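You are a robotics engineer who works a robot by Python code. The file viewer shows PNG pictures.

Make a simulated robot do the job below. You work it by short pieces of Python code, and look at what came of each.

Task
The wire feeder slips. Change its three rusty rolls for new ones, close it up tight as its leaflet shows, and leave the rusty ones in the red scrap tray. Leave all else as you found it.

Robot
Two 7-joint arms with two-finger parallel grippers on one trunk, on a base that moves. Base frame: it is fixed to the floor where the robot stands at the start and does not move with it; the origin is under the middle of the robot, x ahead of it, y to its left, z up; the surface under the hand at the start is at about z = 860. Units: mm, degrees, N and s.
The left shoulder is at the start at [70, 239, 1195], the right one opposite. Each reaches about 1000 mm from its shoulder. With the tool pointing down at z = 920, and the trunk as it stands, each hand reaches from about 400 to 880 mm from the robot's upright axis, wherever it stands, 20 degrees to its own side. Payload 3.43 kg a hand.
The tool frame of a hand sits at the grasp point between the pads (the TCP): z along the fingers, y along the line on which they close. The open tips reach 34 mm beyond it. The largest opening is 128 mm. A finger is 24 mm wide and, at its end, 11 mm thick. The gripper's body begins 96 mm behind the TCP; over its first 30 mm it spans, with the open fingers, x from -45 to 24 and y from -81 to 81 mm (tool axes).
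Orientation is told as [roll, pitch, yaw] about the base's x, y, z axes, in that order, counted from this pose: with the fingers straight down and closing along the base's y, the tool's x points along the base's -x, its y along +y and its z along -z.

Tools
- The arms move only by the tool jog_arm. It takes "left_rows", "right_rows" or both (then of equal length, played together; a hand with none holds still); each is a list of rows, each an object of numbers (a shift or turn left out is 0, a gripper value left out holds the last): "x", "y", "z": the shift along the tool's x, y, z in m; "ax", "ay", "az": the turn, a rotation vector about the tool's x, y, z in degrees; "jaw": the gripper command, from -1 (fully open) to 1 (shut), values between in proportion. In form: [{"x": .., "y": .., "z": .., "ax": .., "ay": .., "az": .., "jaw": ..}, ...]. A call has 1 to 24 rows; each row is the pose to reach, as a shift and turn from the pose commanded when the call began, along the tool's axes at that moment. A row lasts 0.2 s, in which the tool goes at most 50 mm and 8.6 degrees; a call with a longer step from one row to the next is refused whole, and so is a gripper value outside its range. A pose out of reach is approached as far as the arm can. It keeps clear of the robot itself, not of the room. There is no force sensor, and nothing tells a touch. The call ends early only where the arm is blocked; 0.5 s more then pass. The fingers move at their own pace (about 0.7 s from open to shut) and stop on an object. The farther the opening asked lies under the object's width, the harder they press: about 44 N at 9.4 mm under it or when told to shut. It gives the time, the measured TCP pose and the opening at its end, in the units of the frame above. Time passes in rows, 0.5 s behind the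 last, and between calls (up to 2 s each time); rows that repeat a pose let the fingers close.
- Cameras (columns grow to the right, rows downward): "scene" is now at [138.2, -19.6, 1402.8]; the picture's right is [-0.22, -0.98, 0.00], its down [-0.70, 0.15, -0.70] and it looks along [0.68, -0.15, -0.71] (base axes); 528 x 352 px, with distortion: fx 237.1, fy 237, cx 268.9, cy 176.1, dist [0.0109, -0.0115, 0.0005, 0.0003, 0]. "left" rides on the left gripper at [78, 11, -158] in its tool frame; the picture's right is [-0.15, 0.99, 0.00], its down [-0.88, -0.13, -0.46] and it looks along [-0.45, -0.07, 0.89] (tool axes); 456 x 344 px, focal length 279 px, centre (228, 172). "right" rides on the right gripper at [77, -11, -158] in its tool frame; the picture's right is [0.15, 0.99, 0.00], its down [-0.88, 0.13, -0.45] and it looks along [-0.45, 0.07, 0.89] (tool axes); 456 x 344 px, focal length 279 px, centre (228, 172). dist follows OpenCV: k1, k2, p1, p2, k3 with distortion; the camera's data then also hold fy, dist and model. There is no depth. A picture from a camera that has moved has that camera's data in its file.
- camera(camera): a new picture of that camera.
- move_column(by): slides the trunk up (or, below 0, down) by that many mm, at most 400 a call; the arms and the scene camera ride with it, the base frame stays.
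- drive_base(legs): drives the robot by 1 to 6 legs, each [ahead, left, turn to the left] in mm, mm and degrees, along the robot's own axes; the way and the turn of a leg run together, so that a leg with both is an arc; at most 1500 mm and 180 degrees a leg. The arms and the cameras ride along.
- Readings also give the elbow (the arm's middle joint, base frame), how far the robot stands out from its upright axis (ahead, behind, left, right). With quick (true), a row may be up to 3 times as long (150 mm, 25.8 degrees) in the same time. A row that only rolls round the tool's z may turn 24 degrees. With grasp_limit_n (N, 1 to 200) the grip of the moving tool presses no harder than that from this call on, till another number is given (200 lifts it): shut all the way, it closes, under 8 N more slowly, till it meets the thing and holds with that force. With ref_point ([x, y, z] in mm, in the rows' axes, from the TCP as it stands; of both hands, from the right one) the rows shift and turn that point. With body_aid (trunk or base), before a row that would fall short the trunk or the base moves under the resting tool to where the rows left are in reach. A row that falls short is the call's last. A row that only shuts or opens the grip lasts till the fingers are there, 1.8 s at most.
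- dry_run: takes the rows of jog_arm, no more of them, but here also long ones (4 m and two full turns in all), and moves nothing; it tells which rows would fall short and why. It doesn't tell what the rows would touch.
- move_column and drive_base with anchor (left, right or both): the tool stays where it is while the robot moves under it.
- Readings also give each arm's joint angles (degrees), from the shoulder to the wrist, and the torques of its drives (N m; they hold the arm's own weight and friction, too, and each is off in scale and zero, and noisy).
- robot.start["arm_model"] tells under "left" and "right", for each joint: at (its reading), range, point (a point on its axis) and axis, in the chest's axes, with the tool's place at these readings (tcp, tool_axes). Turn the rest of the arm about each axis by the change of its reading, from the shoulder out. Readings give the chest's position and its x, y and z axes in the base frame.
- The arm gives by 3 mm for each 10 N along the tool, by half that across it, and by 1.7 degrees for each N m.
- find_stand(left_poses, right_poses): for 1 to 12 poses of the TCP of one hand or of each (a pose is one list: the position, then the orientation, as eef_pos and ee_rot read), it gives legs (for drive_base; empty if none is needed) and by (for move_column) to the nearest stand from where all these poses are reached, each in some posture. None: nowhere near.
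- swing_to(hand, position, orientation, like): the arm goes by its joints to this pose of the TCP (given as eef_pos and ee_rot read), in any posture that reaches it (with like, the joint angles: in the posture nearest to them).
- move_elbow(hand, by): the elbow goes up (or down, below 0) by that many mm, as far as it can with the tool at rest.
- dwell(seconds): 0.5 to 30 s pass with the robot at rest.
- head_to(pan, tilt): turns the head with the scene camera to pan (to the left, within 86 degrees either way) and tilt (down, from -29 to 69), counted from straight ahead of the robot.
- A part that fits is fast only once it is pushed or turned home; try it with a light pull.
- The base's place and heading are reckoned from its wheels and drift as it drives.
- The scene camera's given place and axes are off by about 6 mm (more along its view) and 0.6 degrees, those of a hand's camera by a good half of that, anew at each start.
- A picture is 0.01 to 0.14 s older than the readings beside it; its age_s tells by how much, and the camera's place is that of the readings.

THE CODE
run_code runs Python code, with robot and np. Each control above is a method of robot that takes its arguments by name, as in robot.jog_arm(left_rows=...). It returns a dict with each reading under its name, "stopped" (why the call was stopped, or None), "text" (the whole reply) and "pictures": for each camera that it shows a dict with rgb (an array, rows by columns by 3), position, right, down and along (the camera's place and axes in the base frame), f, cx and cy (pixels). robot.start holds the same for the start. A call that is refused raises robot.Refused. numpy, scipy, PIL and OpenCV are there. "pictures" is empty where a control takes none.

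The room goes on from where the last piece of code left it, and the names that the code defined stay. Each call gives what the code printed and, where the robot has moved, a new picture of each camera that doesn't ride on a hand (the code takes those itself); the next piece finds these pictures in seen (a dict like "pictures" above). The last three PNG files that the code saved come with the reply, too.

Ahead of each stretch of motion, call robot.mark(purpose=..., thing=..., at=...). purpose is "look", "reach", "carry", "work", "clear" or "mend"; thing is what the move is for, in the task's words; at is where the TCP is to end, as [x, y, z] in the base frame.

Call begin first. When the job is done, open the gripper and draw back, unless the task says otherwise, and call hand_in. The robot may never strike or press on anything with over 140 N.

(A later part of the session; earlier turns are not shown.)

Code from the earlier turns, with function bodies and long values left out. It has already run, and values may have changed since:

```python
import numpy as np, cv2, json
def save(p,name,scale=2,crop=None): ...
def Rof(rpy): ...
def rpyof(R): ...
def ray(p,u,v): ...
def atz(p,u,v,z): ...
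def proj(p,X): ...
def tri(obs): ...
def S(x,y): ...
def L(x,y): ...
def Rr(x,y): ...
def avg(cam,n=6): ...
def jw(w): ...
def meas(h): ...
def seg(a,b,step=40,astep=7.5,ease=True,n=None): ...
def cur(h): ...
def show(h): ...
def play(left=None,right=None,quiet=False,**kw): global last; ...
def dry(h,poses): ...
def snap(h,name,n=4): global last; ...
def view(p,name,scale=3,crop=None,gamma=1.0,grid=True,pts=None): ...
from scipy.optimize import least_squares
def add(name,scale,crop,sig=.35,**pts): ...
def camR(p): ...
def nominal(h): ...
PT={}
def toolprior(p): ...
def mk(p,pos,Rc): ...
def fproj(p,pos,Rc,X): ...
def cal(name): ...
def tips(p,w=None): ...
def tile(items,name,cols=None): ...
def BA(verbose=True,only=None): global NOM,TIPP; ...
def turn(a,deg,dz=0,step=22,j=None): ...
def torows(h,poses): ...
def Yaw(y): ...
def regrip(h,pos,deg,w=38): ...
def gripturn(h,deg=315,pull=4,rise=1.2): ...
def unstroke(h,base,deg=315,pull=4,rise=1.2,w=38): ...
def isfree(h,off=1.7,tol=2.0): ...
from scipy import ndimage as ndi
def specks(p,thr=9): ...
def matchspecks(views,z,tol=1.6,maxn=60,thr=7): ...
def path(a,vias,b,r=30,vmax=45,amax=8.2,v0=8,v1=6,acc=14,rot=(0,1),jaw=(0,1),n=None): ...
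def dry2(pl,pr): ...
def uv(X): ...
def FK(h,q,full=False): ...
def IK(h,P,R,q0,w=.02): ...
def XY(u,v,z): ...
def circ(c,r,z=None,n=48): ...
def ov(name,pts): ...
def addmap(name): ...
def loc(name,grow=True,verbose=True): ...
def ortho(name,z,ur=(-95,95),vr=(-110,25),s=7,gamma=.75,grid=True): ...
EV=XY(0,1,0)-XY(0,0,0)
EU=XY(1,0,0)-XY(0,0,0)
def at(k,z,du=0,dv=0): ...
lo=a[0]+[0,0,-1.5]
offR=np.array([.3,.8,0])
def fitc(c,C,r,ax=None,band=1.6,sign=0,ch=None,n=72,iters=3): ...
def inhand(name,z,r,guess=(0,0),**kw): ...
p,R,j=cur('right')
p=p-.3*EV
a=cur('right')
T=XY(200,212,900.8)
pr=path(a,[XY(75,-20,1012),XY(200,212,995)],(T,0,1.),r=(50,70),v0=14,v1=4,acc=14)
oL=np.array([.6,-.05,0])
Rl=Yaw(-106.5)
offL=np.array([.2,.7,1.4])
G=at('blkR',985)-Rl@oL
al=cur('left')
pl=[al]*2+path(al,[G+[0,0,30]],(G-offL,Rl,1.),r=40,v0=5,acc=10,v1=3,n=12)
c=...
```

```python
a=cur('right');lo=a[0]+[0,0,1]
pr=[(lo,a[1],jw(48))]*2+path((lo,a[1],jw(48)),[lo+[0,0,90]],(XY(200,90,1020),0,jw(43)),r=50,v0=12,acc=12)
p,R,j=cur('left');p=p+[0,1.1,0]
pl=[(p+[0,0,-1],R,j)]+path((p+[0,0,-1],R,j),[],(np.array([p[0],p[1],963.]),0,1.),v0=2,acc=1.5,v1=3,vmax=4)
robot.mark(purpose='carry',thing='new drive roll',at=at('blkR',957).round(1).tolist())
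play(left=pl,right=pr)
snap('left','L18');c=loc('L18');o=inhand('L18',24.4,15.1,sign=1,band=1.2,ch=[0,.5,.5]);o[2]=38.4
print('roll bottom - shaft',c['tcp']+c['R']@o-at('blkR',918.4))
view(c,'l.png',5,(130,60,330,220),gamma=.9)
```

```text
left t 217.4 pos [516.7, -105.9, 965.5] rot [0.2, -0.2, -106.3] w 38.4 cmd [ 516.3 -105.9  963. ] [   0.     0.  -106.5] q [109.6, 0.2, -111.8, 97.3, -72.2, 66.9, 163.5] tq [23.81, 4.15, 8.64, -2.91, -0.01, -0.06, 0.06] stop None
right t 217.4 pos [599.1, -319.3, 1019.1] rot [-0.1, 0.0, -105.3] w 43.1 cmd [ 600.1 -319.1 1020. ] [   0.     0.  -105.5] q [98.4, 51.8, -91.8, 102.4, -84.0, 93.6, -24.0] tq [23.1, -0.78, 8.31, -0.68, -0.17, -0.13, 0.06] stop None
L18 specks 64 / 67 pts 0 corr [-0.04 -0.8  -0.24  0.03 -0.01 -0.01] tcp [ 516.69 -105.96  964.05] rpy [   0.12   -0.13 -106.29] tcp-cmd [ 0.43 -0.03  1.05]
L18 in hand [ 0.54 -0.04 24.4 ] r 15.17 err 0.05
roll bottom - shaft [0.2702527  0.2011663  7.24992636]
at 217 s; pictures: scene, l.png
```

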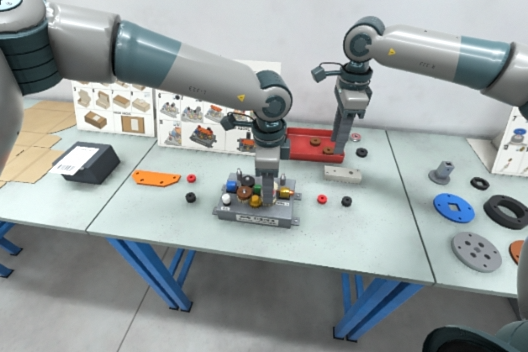

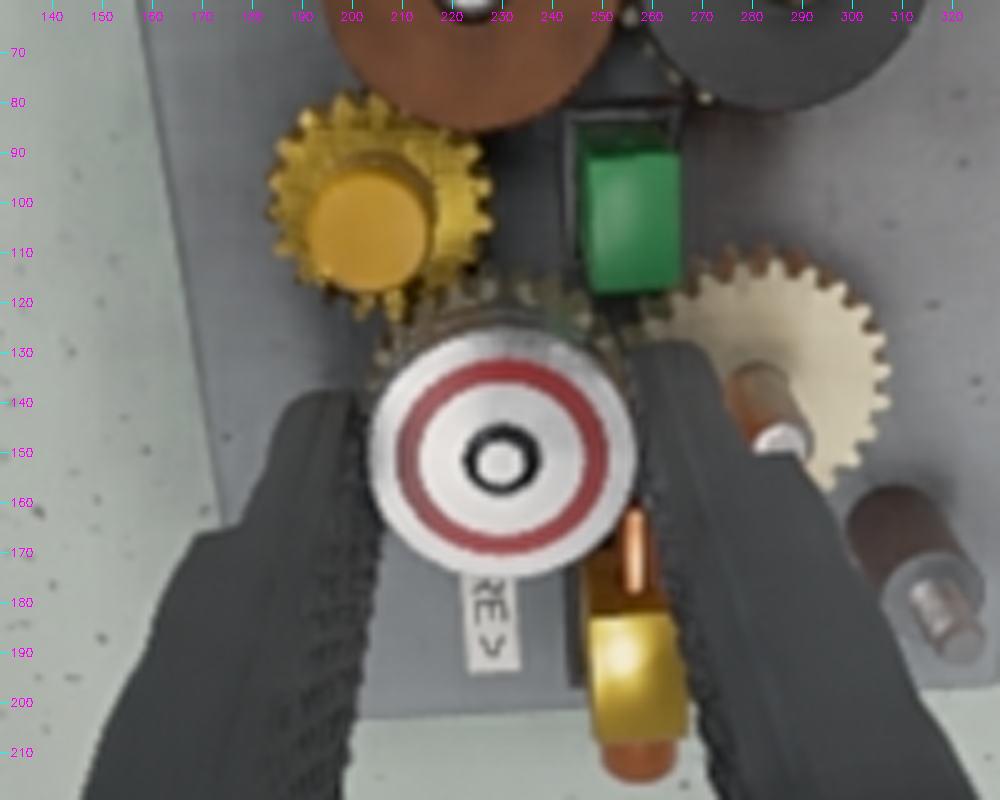

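```python
p,R,j=cur('left');p=p+[-.2,-.1,0]
robot.mark(purpose='work',thing='new drive roll',at=at('blkR',957).round(1).tolist())
play(left=[(np.array([p[0],p[1],z]),R,j) for z in(959.5,956.5,954,952)])
snap('left','L19');c=loc('L19');o=inhand('L19',24.4,15.1,sign=1,band=1.2,ch=[0,.5,.5]);o[2]=38.4
print('roll bottom - shaft',c['tcp']+c['R']@o-at('blkR',918.4))
view(c,'l.png',5,(130,60,330,220),gamma=.9)
```

```text
left t 218.4 pos [516.1, -107.0, 955.7] rot [0.3, -0.2, -106.2] w 38.4 cmd [ 516.1 -106.   952. ] [   0.     0.  -106.5] q [109.0, -0.1, -112.3, 97.4, -72.9, 66.3, 163.9] tq [20.43, 3.88, 5.59, -0.53, 0.38, -0.02, 0.08] stop None
L19 specks 62 / 63 pts 0 corr [ 0.33 -0.09  0.68  0.02 -0.01  0.05] tcp [ 516.02 -106.27  956.48] rpy [   0.29   -0.18 -106.25] tcp-cmd [-0.04 -0.24  4.48]
L19 in hand [ 0.54 -0.04 24.4 ] r 15.18 err 0.04
roll bottom - shaft [-0.29874327 -0.16928099 -0.32255394]
at 218 s; pictures: scene, l.png
```

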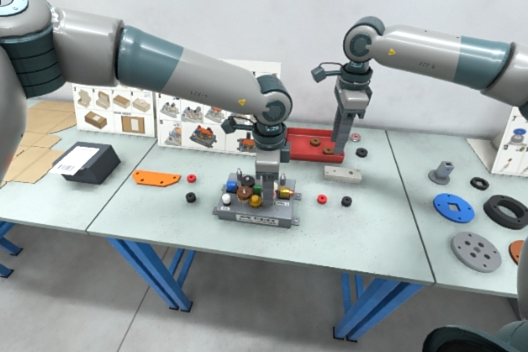

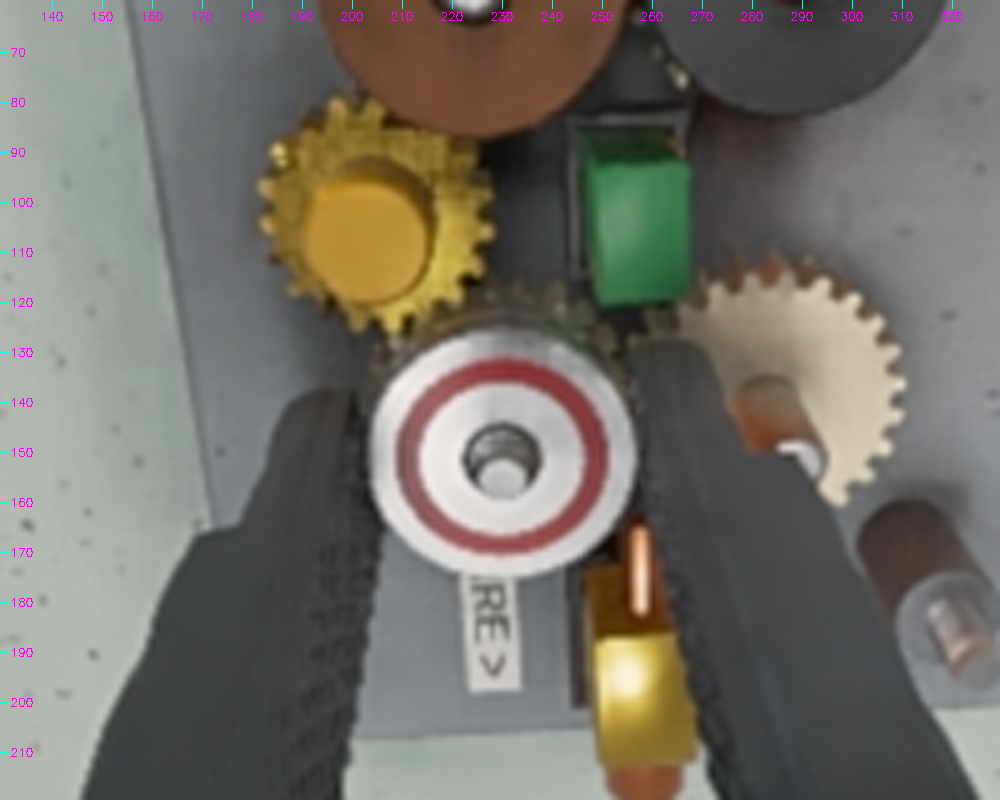

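```python
p,R,j=cur('left');p=np.array([p[0],p[1],955.3])
G=at('axL',956.2,dv=3);offL=np.array([.3,.6,1.3])
pl=[(p,R,1.),(p,R,jw(43)),(p,R,jw(43))]
up=path((p,R,jw(43)),[],(p+[0,0,33],0,jw(43)),v0=8,acc=8,v1=14)
mid=path(up[-1],[p+[0,0,42],G+[0,0,42]],(G+[0,0,32]-offL,-95,jw(45)),r=15,v0=5,acc=3,v1=6,n=12)
dn=path(mid[-1],[],(G-offL,0,jw(45)),v0=10,acc=5,v1=3)
pl+=up+mid+dn;print(len(pl),rpyof(pl[-1][1]))
robot.mark(purpose='reach',thing='good pressure roll, in the way of the left rusty drive roll',at=G.round(1).tolist())
dry('left',pl)
play(left=pl)
snap('left','L20');c=loc('L20');view(c,'l.png',5,(90,20,370,240),gamma=.8,pts=ov('L20',[circ(PT['axL'],19.2,932.4),circ(PT['blkR'],19.2,932.4),PT['axL']]))
print(uv(c['tcp']))
```

```text
22 [  0.    0.  158.5]
every row is in reach
left t 224.0 pos [579.7, -61.1, 956.1] rot [0.0, 0.0, 158.6] w 44.4 cmd [579.6 -62.6 954.9] [  0.    0.  158.5] q [100.6, 7.1, -104.2, 91.1, -79.8, 77.0, 60.0] tq [26.0, 2.31, 8.49, -1.53, 0.1, -0.06, 0.05] stop None
L20 specks 70 / 81 pts 0 corr [ 0.03 -1.13  0.19  0.06  0.05  0.04] tcp [579.26 -61.38 956.21] rpy [-1.4000e-01  6.0000e-02  1.5843e+02] tcp-cmd [-0.33  1.19  1.31]
[-32.2 -23.8 956.2]
at 224 s; pictures: scene, l.png
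```

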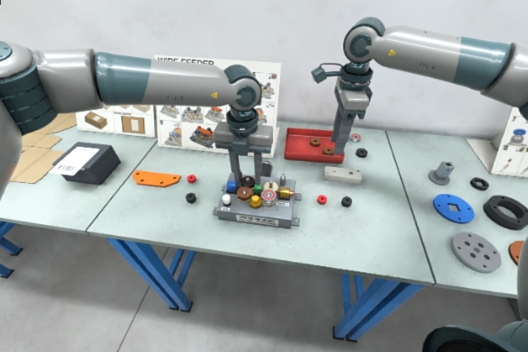

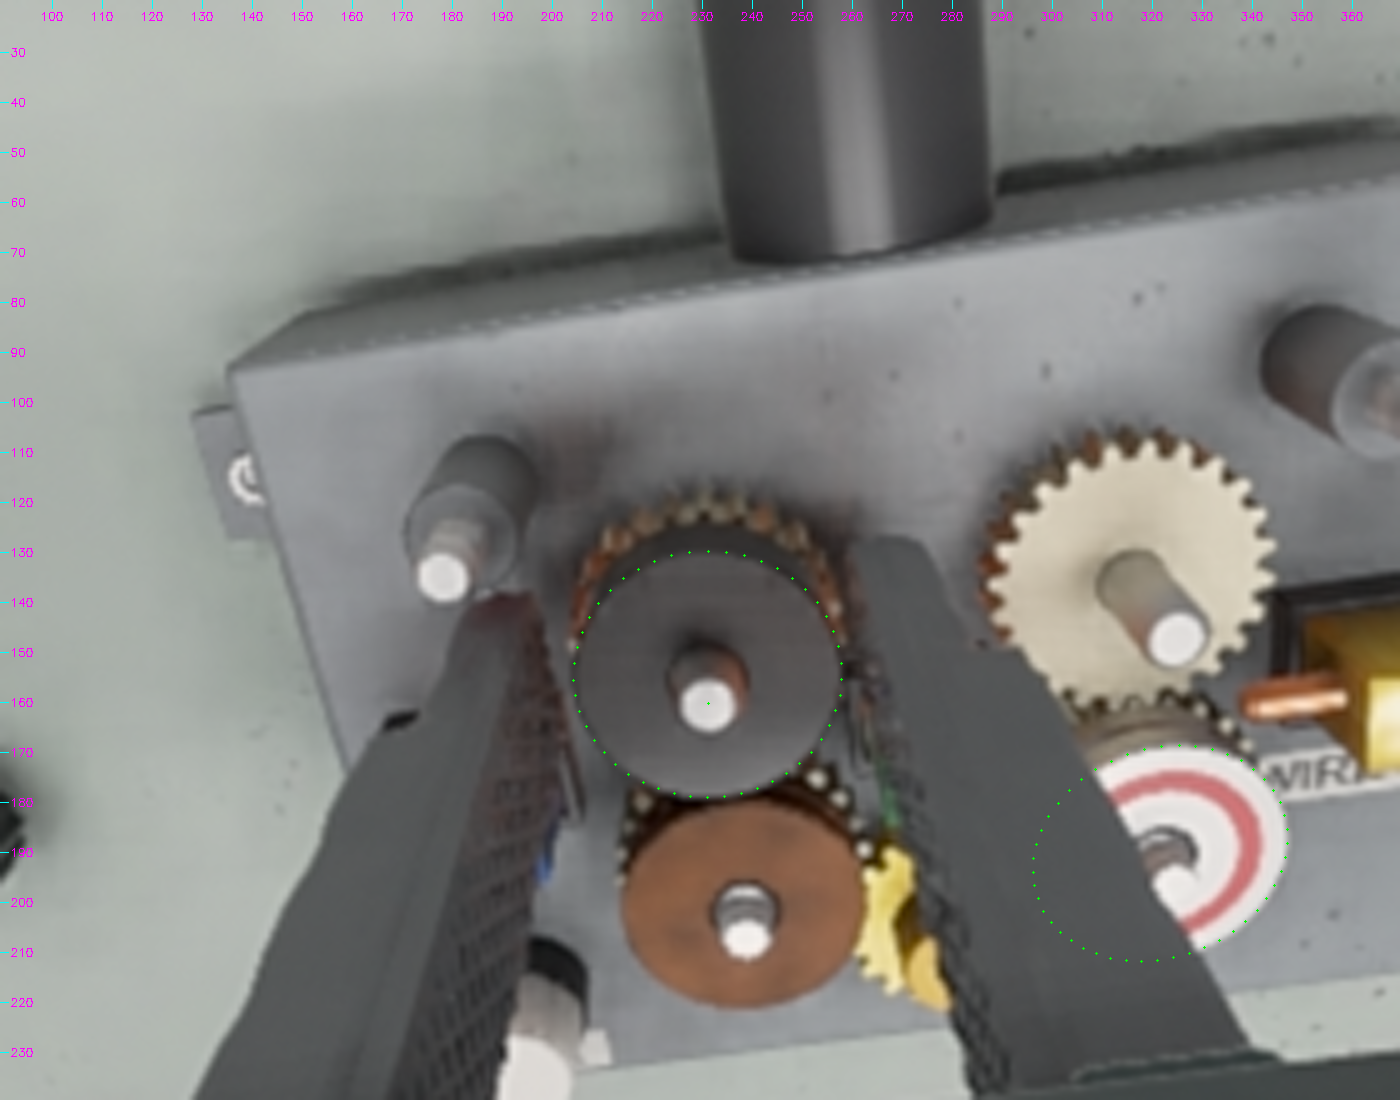

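```python
p,R,j=cur('left');p=p+.3*EU;PRL_CMD=p.copy()
play(left=[(p,R,1.)]*3,grasp_limit_n=30)
snap('left','L21');c=loc('L21');oP=inhand('L21',c['tcp'][2]-932.4,19.2,guess=(-2.2,0))
up=path((p,R,1.),[],(p+[0,0,28],0,1.),v0=3,acc=3,v1=10)
pl=up+path(up[-1],[p+[0,0,58]],(np.array([635,195,1015.]),0,1.),r=25,v0=14,acc=14)
G=at('blkL',956);offR=np.array([.4,.8,0])
ar=cur('right')
pr=[ar]*(len(up)+1)+path(ar,[G+[0,0,62]],(G-offR,0,jw(43)),r=32,v0=10,acc=9,v1=3)
print(len(pl),len(pr))
robot.mark(purpose='reach',thing='left rusty drive roll',at=G.round(1).tolist())
if dry2(pl,pr):
    play(left=pl,right=pr)
    snap('right','R16');c=loc('R16');view(c,'r.png',5,(90,20,370,240),gamma=.8,pts=ov('R16',[circ(PT['blkL'],19.2,932.4),circ(PT['blkR'],19.2,932.4)]))
    print(uv(c['tcp']))
    snap('left','L22');c=loc('L22');view(c,'l.png',5,(130,60,330,220),gamma=.8)
```

```text
left t 225.0 pos [579.3, -61.4, 957.7] rot [-0.1, -0.1, 158.6] w 38.4 cmd [579.5 -62.8 954.9] [  0.    0.  158.5] q [100.5, 7.0, -104.2, 90.8, -79.6, 77.2, 59.8] tq [24.9, 2.12, 8.85, -1.89, 0.0, -0.03, -0.02] stop None
L21 specks 79 / 79 pts 0 corr [ 0.4  -1.34 -0.6   0.08  0.02  0.09] tcp [579.86 -61.61 956.25] rpy [-1.8000e-01 -8.0000e-02  1.5844e+02] tcp-cmd [0.38 1.24 1.35]
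L21 in hand [-2.6  -0.   23.85] r 18.96 err 0.18
14 17
every row is in reach
left t 229.6 pos [634.4, 194.9, 1015.2] rot [0.0, -0.1, 158.6] w 38.4 cmd [ 635.  195. 1015.] [  0.    0.  158.5] q [105.8, 35.5, -104.8, 96.1, -77.9, 83.4, 36.7] tq [24.0, -1.44, 9.88, -2.08, 0.03, -0.06, 0.04] stop None
right t 229.6 pos [539.5, -46.9, 956.5] rot [-0.1, -0.1, -105.3] w 43.1 cmd [539.5 -47.  956. ] [   0.     0.  -105.5] q [93.3, 23.4, -94.2, 109.1, -88.3, 86.2, 10.9] tq [26.73, 1.91, 8.27, -0.3, -0.04, -0.05, -0.01] stop None
R16 specks 53 / 53 pts 0 corr [-0.57  0.25  0.06  0.03 -0.01 -0.04] tcp [539.43 -46.67 956.13] rpy [-1.0000e-01 -9.0000e-02 -1.0524e+02] tcp-cmd [-0.06  0.35  0.13]
[-31.3 -66.3 956.1]
L22 specks 20 / 24 pts 0 corr [-0.13 -0.08  0.04 -0.02 -0.01  0.03] tcp [ 634.44  195.89 1015.57] rpy [-4.0000e-02 -1.2000e-01  1.5848e+02] tcp-cmd [-0.56  0.89  0.57]
at 230 s; pictures: scene, r.png, l.png
```

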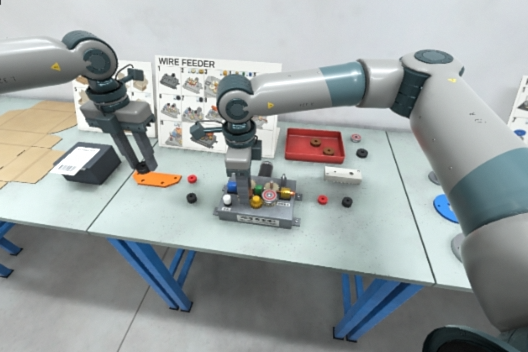

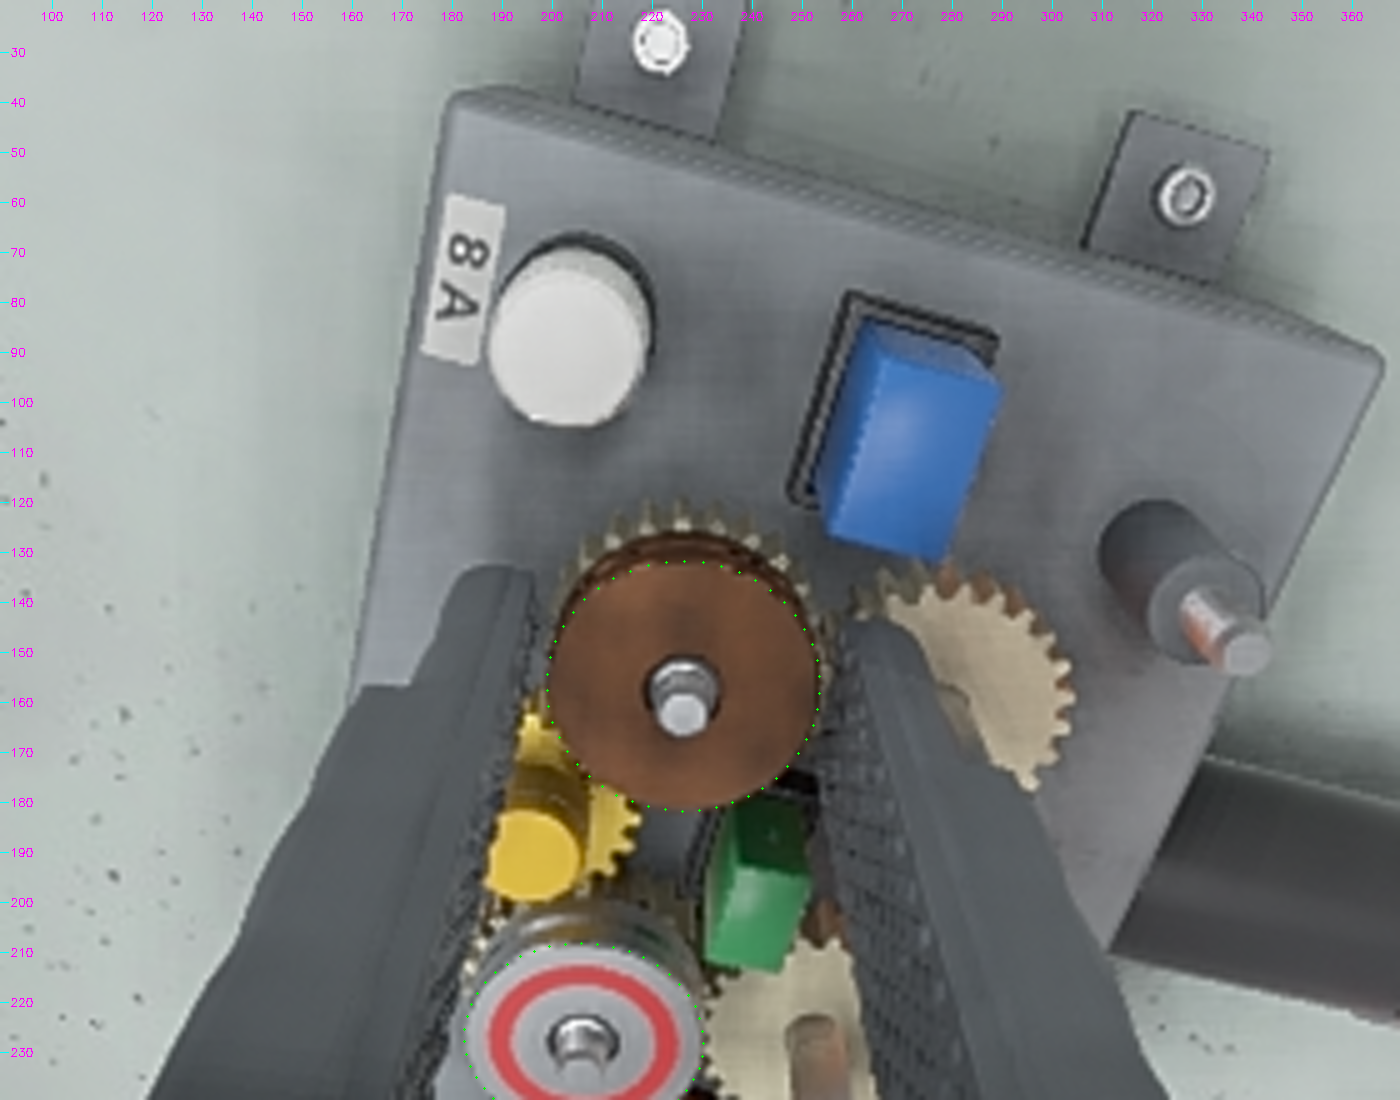

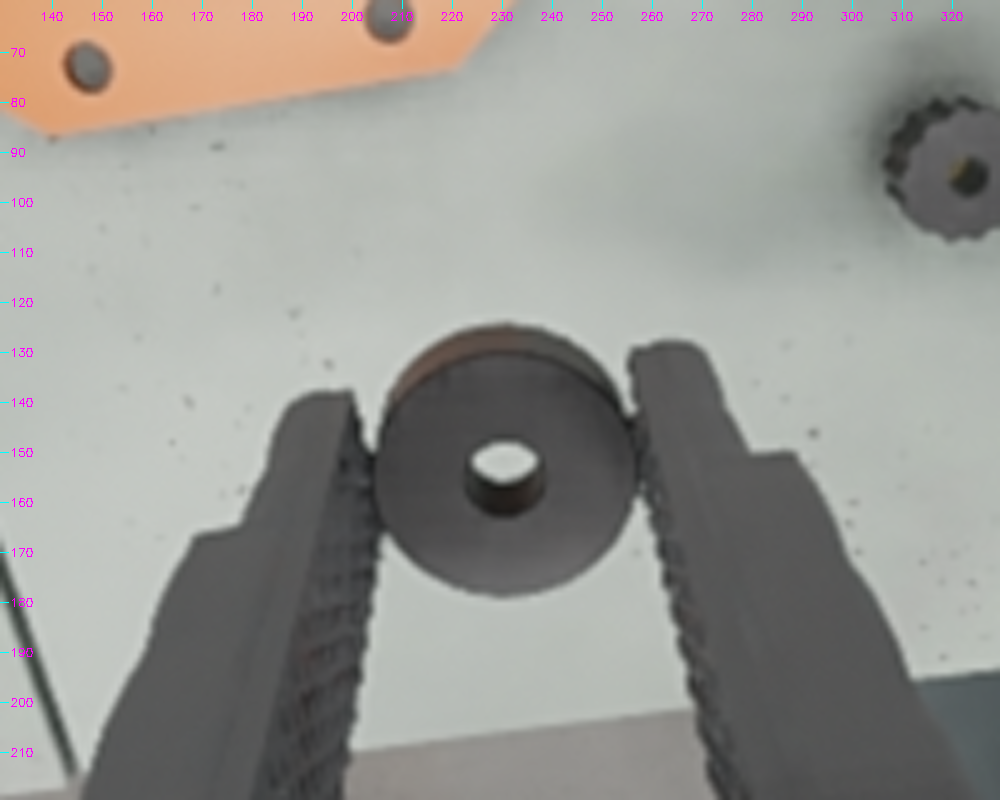

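```python
c=cal('R12');C,r,e=fitc(c,atz(c,22.8,193.2,874.35),15.1,sign=1,band=1.5,ch=[0,.5,.5]);print(C,uv(C),r,e);PT['newR']=C
p,R,j=cur('right');p=p+[.4,.2,0]
up=[(p,R,1.)]*3+path((p,R,1.),[],(p+[0,0,28],0,1.),v0=3,acc=3,v1=10)
T=XY(135,203,902.3)
pr=up+path(up[-1],[p+[0,0,58],XY(110,70,1015),XY(135,203,1000)],(T,84,1.),r=(22,70,60),v0=14,v1=4,acc=12,rot=(.08,.8),n=15)
print(len(pr));dry('right',pr)
robot.mark(purpose='carry',thing='left rusty drive roll',at=T.round().tolist())
play(right=pr,grasp_limit_n=30)
snap('right','R17');c=loc('R17',grow=False);view(c,'r.png',2.5,gamma=.8)
```

```text
[ 771.46215379 -499.15831506  874.35      ] [304.7 315.4 874.4] 15.296916051429296 0.05200796546108434
23
every row is in reach
right t 235.0 pos [729.9, -299.9, 902.0] rot [-0.1, 0.2, -21.8] w 38.2 cmd [ 729.  -300.1  902.3] [  0.    0.  -21.5] q [86.0, 36.6, -91.3, 71.7, -92.0, 85.4, -122.9] tq [29.23, 1.48, 7.64, -0.31, -0.13, -0.15, 0.0] stop None
R17 specks 23 / 33 pts 0 corr [ 0.29 -0.66  0.    0.07 -0.02  0.01] tcp [ 730.13 -301.12  902.39] rpy [ -0.16   0.22 -21.78] tcp-cmd [ 1.1  -1.05  0.09]
at 235 s; pictures: scene, r.png
```

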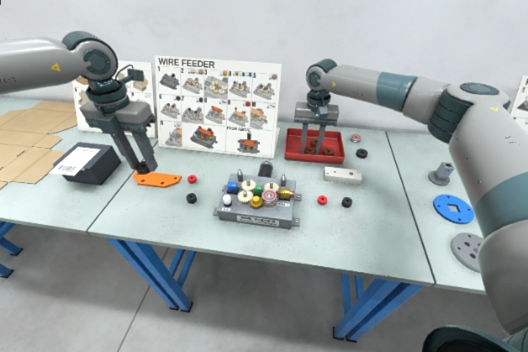

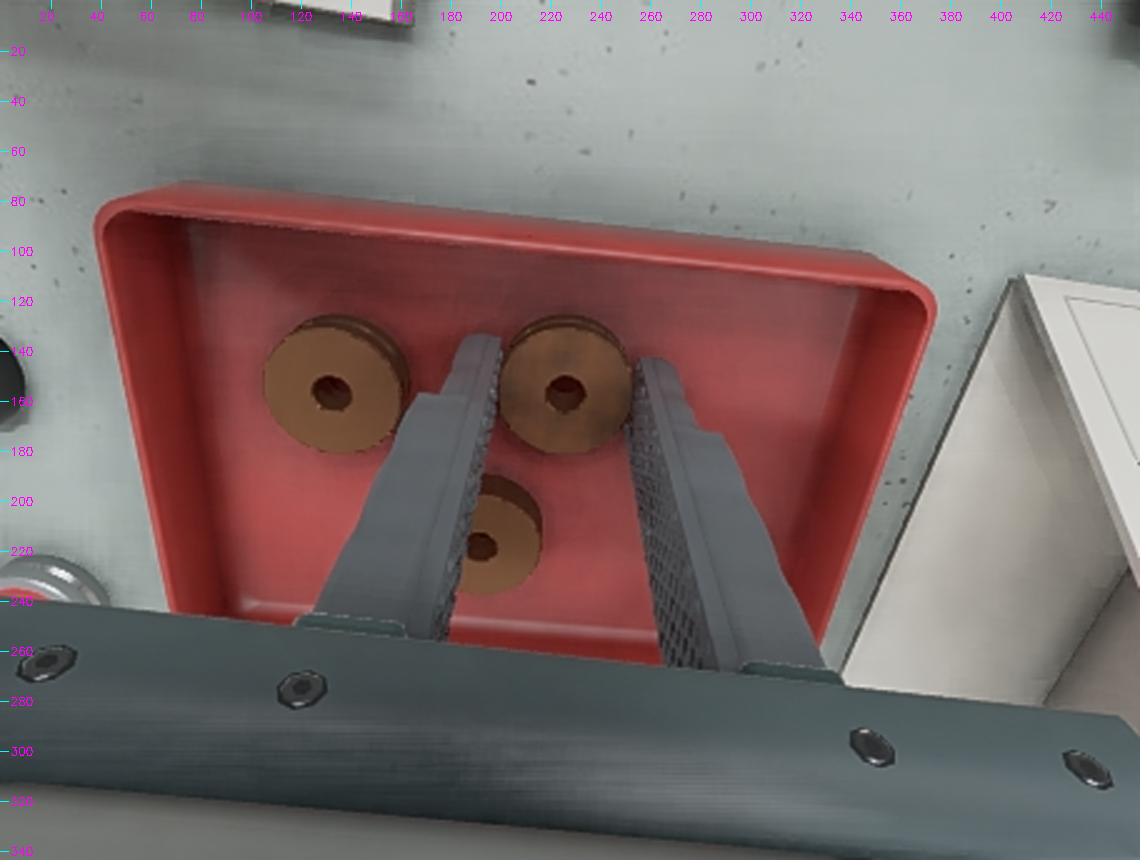

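```python
a=cur('right');lo=a[0];G=at('newR',898.3);offR=np.array([.6,-.5,.2])
pr=[(lo,a[1],jw(47))]*2+path((lo,a[1],jw(47)),[lo+[0,0,72],G+[0,0,76]],(G-offR,0,jw(52)),r=35,v0=12,v1=4,acc=12,jaw=(.3,.7))
print(len(pr));dry('right',pr)
robot.mark(purpose='reach',thing='new drive roll',at=G.round().tolist())
play(right=pr)
snap('right','R18');c=loc('R18');view(c,'r.png',3,gamma=.9,pts=ov('R18',[circ(PT['newR'],19.2,874.35),circ(PT['newP'],19.2,874.35)]))
o=inhand('R18',c['tcp'][2]-874.35,15.1,sign=1,band=2,ch=[0,.5,.5])
```

```text
13
every row is in reach
right t 238.9 pos [770.0, -499.8, 898.7] rot [-0.1, 0.1, -21.3] w 52.0 cmd [ 770.9 -498.7  898.1] [  0.    0.  -21.5] q [85.2, 37.3, -90.1, 38.5, -90.1, 85.1, -157.6] tq [30.66, 2.35, 4.81, -0.16, -0.04, 0.0, 0.03] stop None
R18 specks 0 / 56 pts 0 corr [0. 0. 0. 0. 0. 0.] tcp [ 770.18 -499.71  898.64] rpy [ -0.09   0.11 -21.28] tcp-cmd [-0.69 -1.05  0.54]
R18 in hand [-1.89  0.69 24.29] r 15.36 err 0.05
at 239 s; pictures: scene, r.png
```

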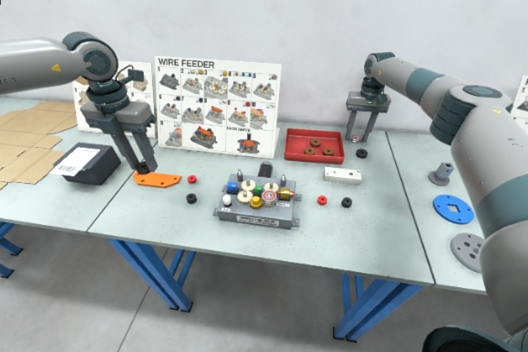

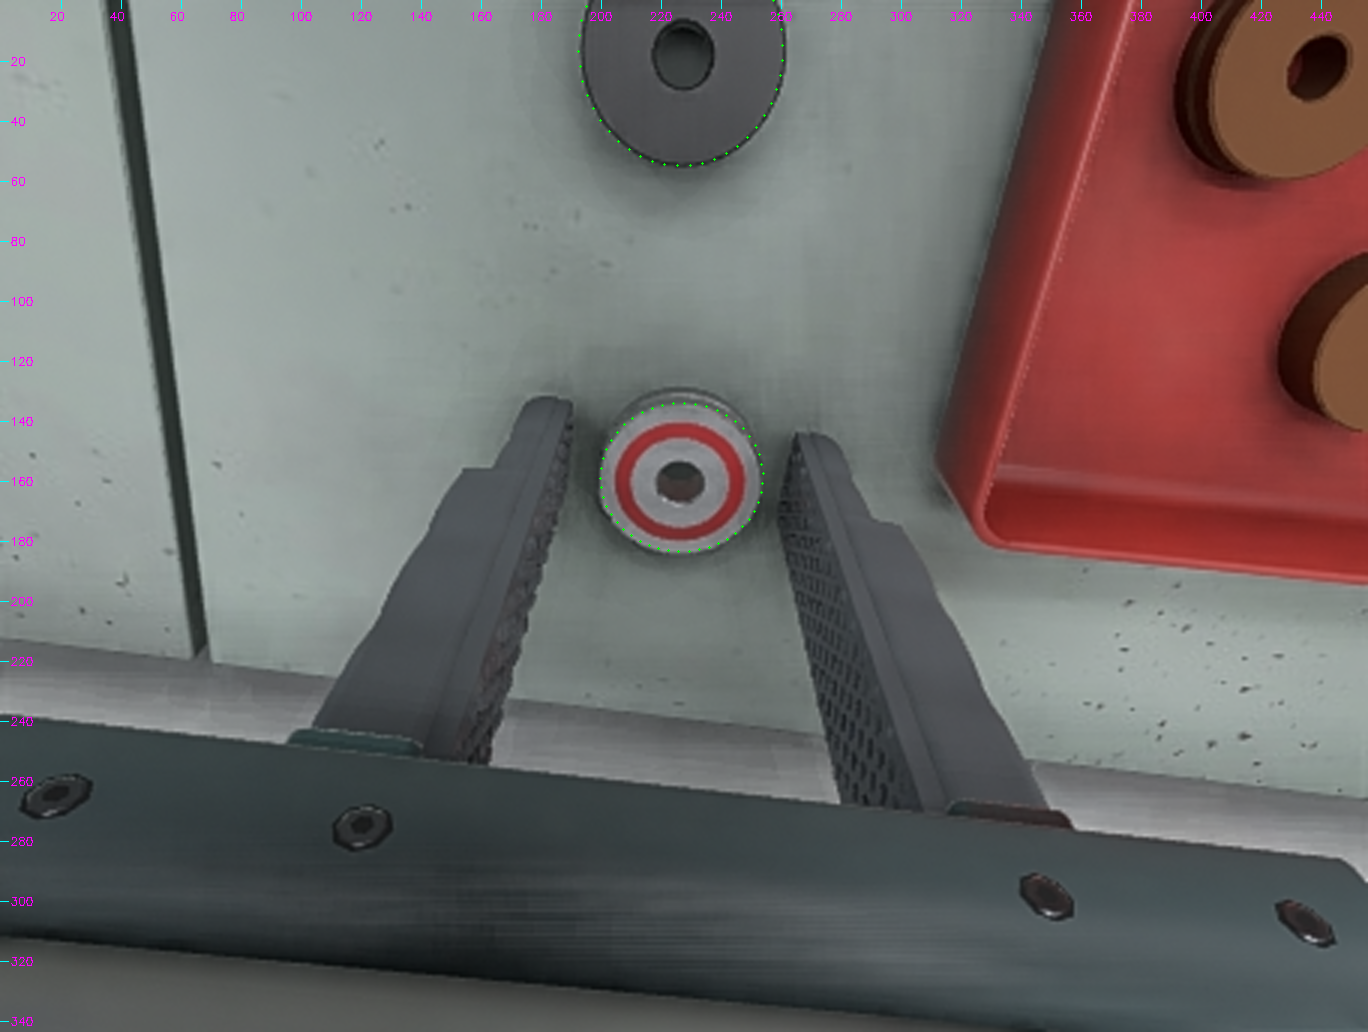

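```python
p,R,j=cur('right');p=p+R@np.array([o[0],o[1],0])
play(right=[(p,R,jw(44))]+[(p,R,1.)]*3,grasp_limit_n=30)
snap('right','R19');c=loc('R19',grow=False);zt=c['tcp'][2]-874.35;oR=inhand('R19',zt,15.2,sign=1,band=1.5,ch=[0,.5,.5])
Rr_=Yaw(-105.5);offR=np.array([.2,.5,0])
G=at('blkL',946.5+zt+14)-Rr_@np.array([oR[0],oR[1],0])
pr=path((p,R,1.),[p+[0,0,95],XY(120,20,1025),G+[0,0,36]],(G-offR,-84,1.),r=(60,80,28),v0=7,v1=3,acc=12,rot=(.25,.9))
print(len(pr));dry('right',pr)
robot.mark(purpose='carry',thing='new drive roll',at=at('blkL',957).round(1).tolist())
play(right=pr)
snap('right','R20',6);c=loc('R20');view(c,'r.png',5,(90,20,370,240),gamma=.9,pts=proj(c,[PT[n] for n in('axL','axR','yel','gFL','gFR','fBL','fFL')]))
o=inhand('R20',zt,15.2,sign=1,band=1.2,ch=[0,.5,.5]);o[2]=zt+14
print('roll bottom - shaft',c['tcp']+c['R']@o-at('blkL',941))
```

```text
right t 240.4 pos [771.5, -497.9, 897.9] rot [0.0, 0.3, -21.3] w 37.5 cmd [ 772.9 -498.7  898.1] [  0.    0.  -21.5] q [85.2, 36.5, -90.0, 36.8, -89.9, 85.2, -158.4] tq [30.75, 2.21, 4.9, -0.1, -0.14, -0.09, 0.05] stop None
R19 specks 0 / 54 pts 0 corr [0. 0. 0. 0. 0. 0.] tcp [ 772.19 -497.82  897.64] rpy [ 1.00e-02  3.30e-01 -2.12e+01] tcp-cmd [-0.69  0.89 -0.46]
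R19 in hand [-0.24 -0.05 23.29] r 15.33 err 0.04
18
every row is in reach
right t 245.1 pos [540.4, -46.9, 982.7] rot [-0.3, -0.2, -105.4] w 37.5 cmd [539.8 -46.5 983.8] [   0.     0.  -105.5] q [95.9, 23.3, -93.6, 108.8, -85.3, 87.2, 10.6] tq [26.43, 1.78, 8.42, -0.72, -0.19, -0.14, 0.0] stop None
R20 specks 65 / 66 pts 0 corr [-0.5  -0.32 -0.16 -0.04 -0.03 -0.07] tcp [540.15 -46.58 983.35] rpy [  -0.24   -0.24 -105.33] tcp-cmd [ 0.34 -0.08 -0.44]
R20 in hand [-2.600e-01 -2.000e-02  2.329e+01] r 15.33 err 0.06
roll bottom - shaft [-0.02181259 -0.71883282  5.06425559]
at 245 s; pictures: scene, r.png
```

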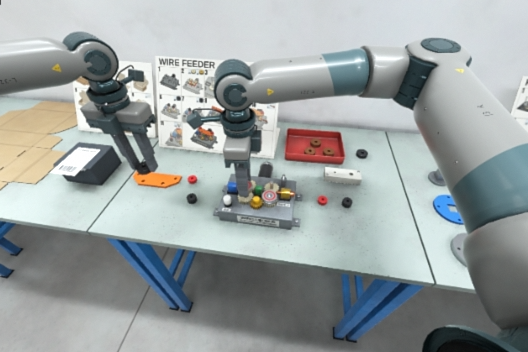

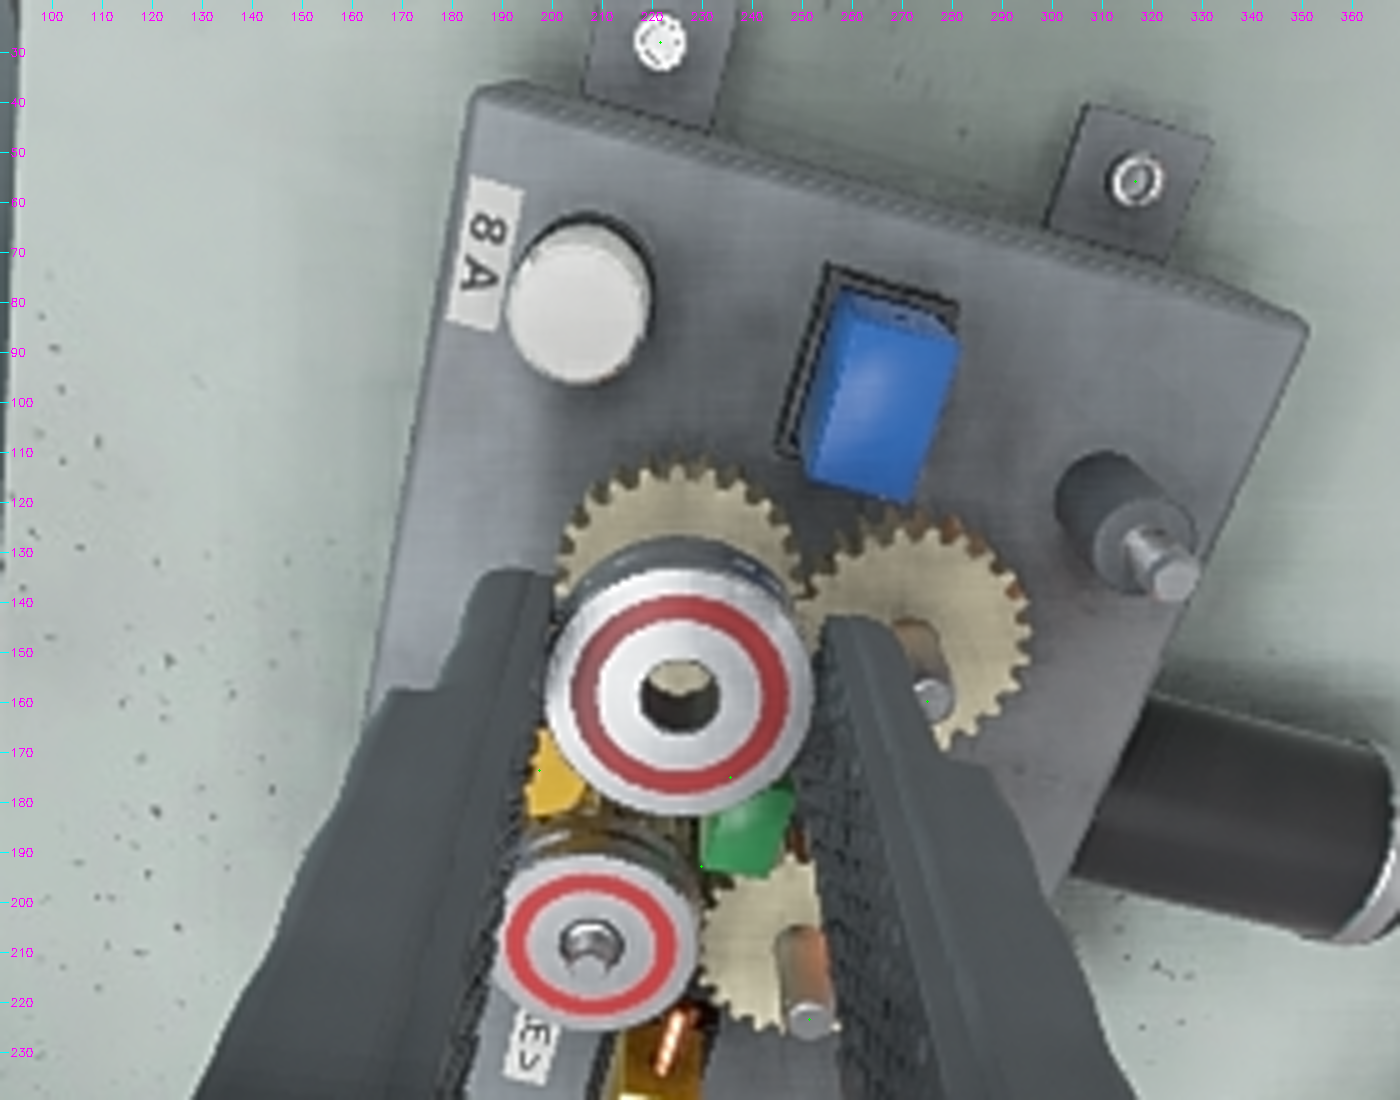

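```python
p,R,j=cur('right');p=p+[0,.5,0]
robot.mark(purpose='work',thing='new drive roll',at=at('blkL',956).round(1).tolist())
play(right=[(np.array([p[0],p[1],z]),R,j) for z in(982,979,976,972.5,969,965.5,962,958.5,955.5,952.8)])
snap('right','R21');c=loc('R21');o=inhand('R21',zt,15.2,sign=1,band=1.2,ch=[0,.5,.5]);o[2]=zt+14
print('roll bottom - seat',c['tcp']+c['R']@o-at('blkL',918.4))
view(c,'r.png',5,(130,80,330,240),gamma=.9,pts=ov('R21',[circ(PT['blkL'],19.2,932.4),circ(PT['blkR'],19.2,932.4)]))
```

```text
right t 247.3 pos [539.9, -46.4, 956.8] rot [-0.2, -0.2, -105.4] w 37.5 cmd [539.8 -46.  952.8] [   0.     0.  -105.5] q [93.5, 23.2, -95.0, 108.7, -88.2, 85.7, 10.8] tq [23.35, 1.24, 6.63, -0.16, -0.22, -0.45, 0.01] stop None
R21 specks 64 / 65 pts 0 corr [-0.02  0.41 -0.44  0.02 -0.   -0.04] tcp [540.45 -45.98 955.69] rpy [  -0.15   -0.22 -105.32] tcp-cmd [0.64 0.02 2.89]
R21 in hand [-2.600e-01 -2.000e-02  2.329e+01] r 15.33 err 0.05
roll bottom - seat [ 0.33730583 -0.12120122 -0.00275823]
at 247 s; pictures: scene, r.png
```

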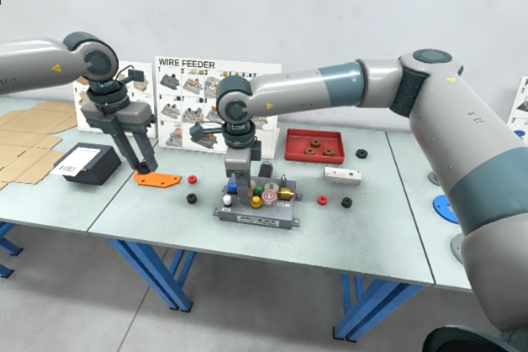

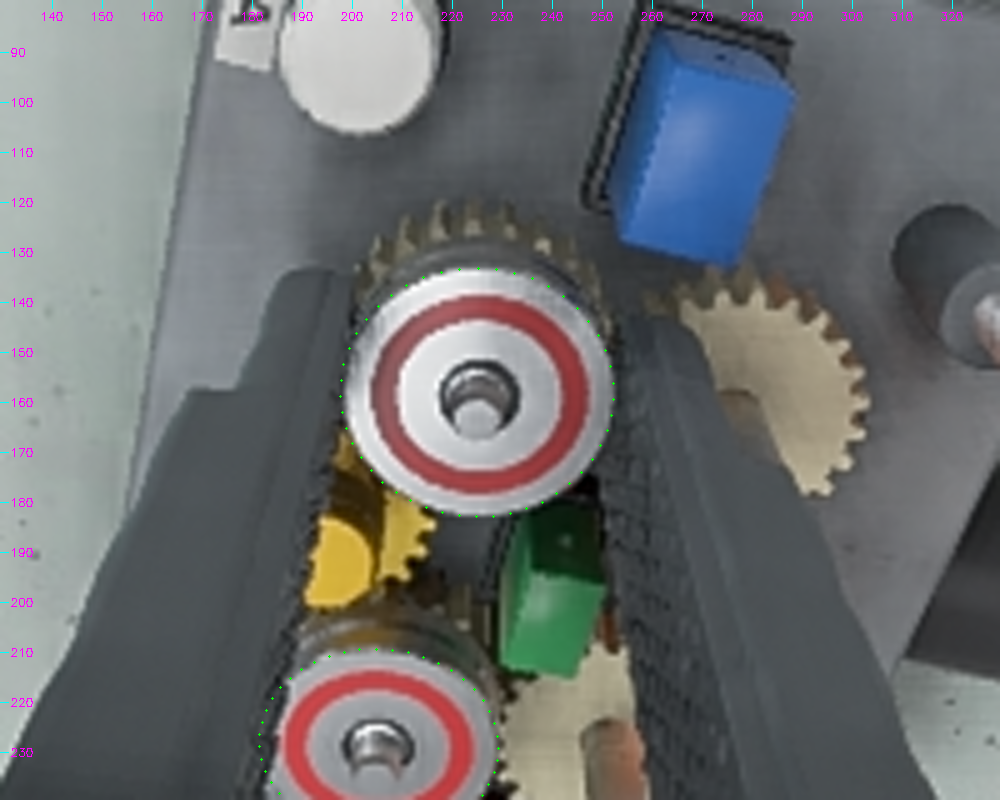

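```python
p,R,j=cur('right');p=np.array([p[0]-.2,p[1],955.6])
G=at('newP',898.3,dv=3);offR=np.array([-.3,-.3,.1])
up=[(p,R,1.),(p,R,jw(43)),(p,R,jw(43))]+path((p,R,jw(43)),[],(p+[0,0,26],0,jw(43)),v0=10,acc=8,v1=16)
pr=up+path(up[-1],[p+[0,0,56],XY(150,40,1015),G+[0,0,85]],(G-offR,84,jw(52)),r=(24,70,55),v0=20,v1=4,acc=14,rot=(.05,.85))
al=cur('left');Rl=al[1];offL=np.array([.1,1.1,1.3])
H=at('axL',945.5+37.85)-Rl@np.array([oP[0],oP[1],0])
pl=[al]*(len(up)+2)+path(al,[H+[0,0,30]],(H-offL,0,1.),r=35,v0=8,acc=10,v1=3)
print(len(pr),len(pl))
robot.mark(purpose='reach',thing='new pressure roll',at=G.round().tolist())
if dry2(pl,pr):
    play(left=pl,right=pr)
    snap('left','L23',6);c=loc('L23');view(c,'l.png',5,(90,20,370,240),gamma=.8,pts=ov('L23',[circ(PT['blkL'],19.2,932.4),circ(PT['blkR'],19.2,932.4),PT['axR']]))
    o=inhand('L23',23.85,19.1,guess=oP[:2]);o2=inhand('L22',23.85,19.1,guess=oP[:2]);o=np.array([oP[0],oP[1],37.85])
    print('roll bottom - axle',c['tcp']+c['R']@o-at('axL',940.7))
    snap('right','R22');c=loc('R22');view(c,'r.png',5,(130,60,330,220),gamma=.7,pts=ov('R22',[circ(PT['newP'],19.2,874.35)]))
    oQ=inhand('R22',c['tcp'][2]-874.35,19.1,guess=(3,0),band=2.2)
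```

```text
20 18
every row is in reach
left t 252.4 pos [579.3, -62.4, 984.2] rot [0.1, 0.2, 158.5] w 38.4 cmd [579.4 -62.9 982. ] [  0.    0.  158.5] q [101.8, 7.4, -102.7, 91.1, -78.7, 78.6, 59.8] tq [25.46, 2.48, 9.1, -1.02, -0.05, 0.0, 0.08] stop None
right t 252.4 pos [689.7, -481.3, 897.5] rot [0.1, 0.3, -21.7] w 51.5 cmd [ 688.8 -480.5  898.2] [  0.    0.  -21.5] q [84.7, 52.2, -90.9, 71.2, -91.4, 84.1, -139.2] tq [26.13, 2.27, 7.61, -0.32, -0.01, 0.01, -0.05] stop None
L23 specks 92 / 93 pts 0 corr [-0.04 -0.6  -0.64  0.11  0.06  0.03] tcp [579.36 -62.27 983.31] rpy [-4.0000e-02  2.4000e-01  1.5845e+02] tcp-cmd [-0.06  0.65  1.26]
L23 in hand [-2.48 -0.1  23.85] r 18.94 err 0.22
L22 in hand [-1.86  0.07 23.85] r 19.41 err 0.15
roll bottom - axle [ 1.47624633e-03 -4.79529367e-01  4.75123870e+00]
R22 specks 16 / 53 pts 0 corr [-0.79  0.95  0.14 -0.01  0.02 -0.01] tcp [ 688.72 -479.94  897.73] rpy [  0.1    0.28 -21.64] tcp-cmd [-0.11  0.54 -0.47]
R22 in hand [ 4.02 -0.72 23.38] r 19.78 err 0.27
at 252 s; pictures: scene, l.png, r.png
```

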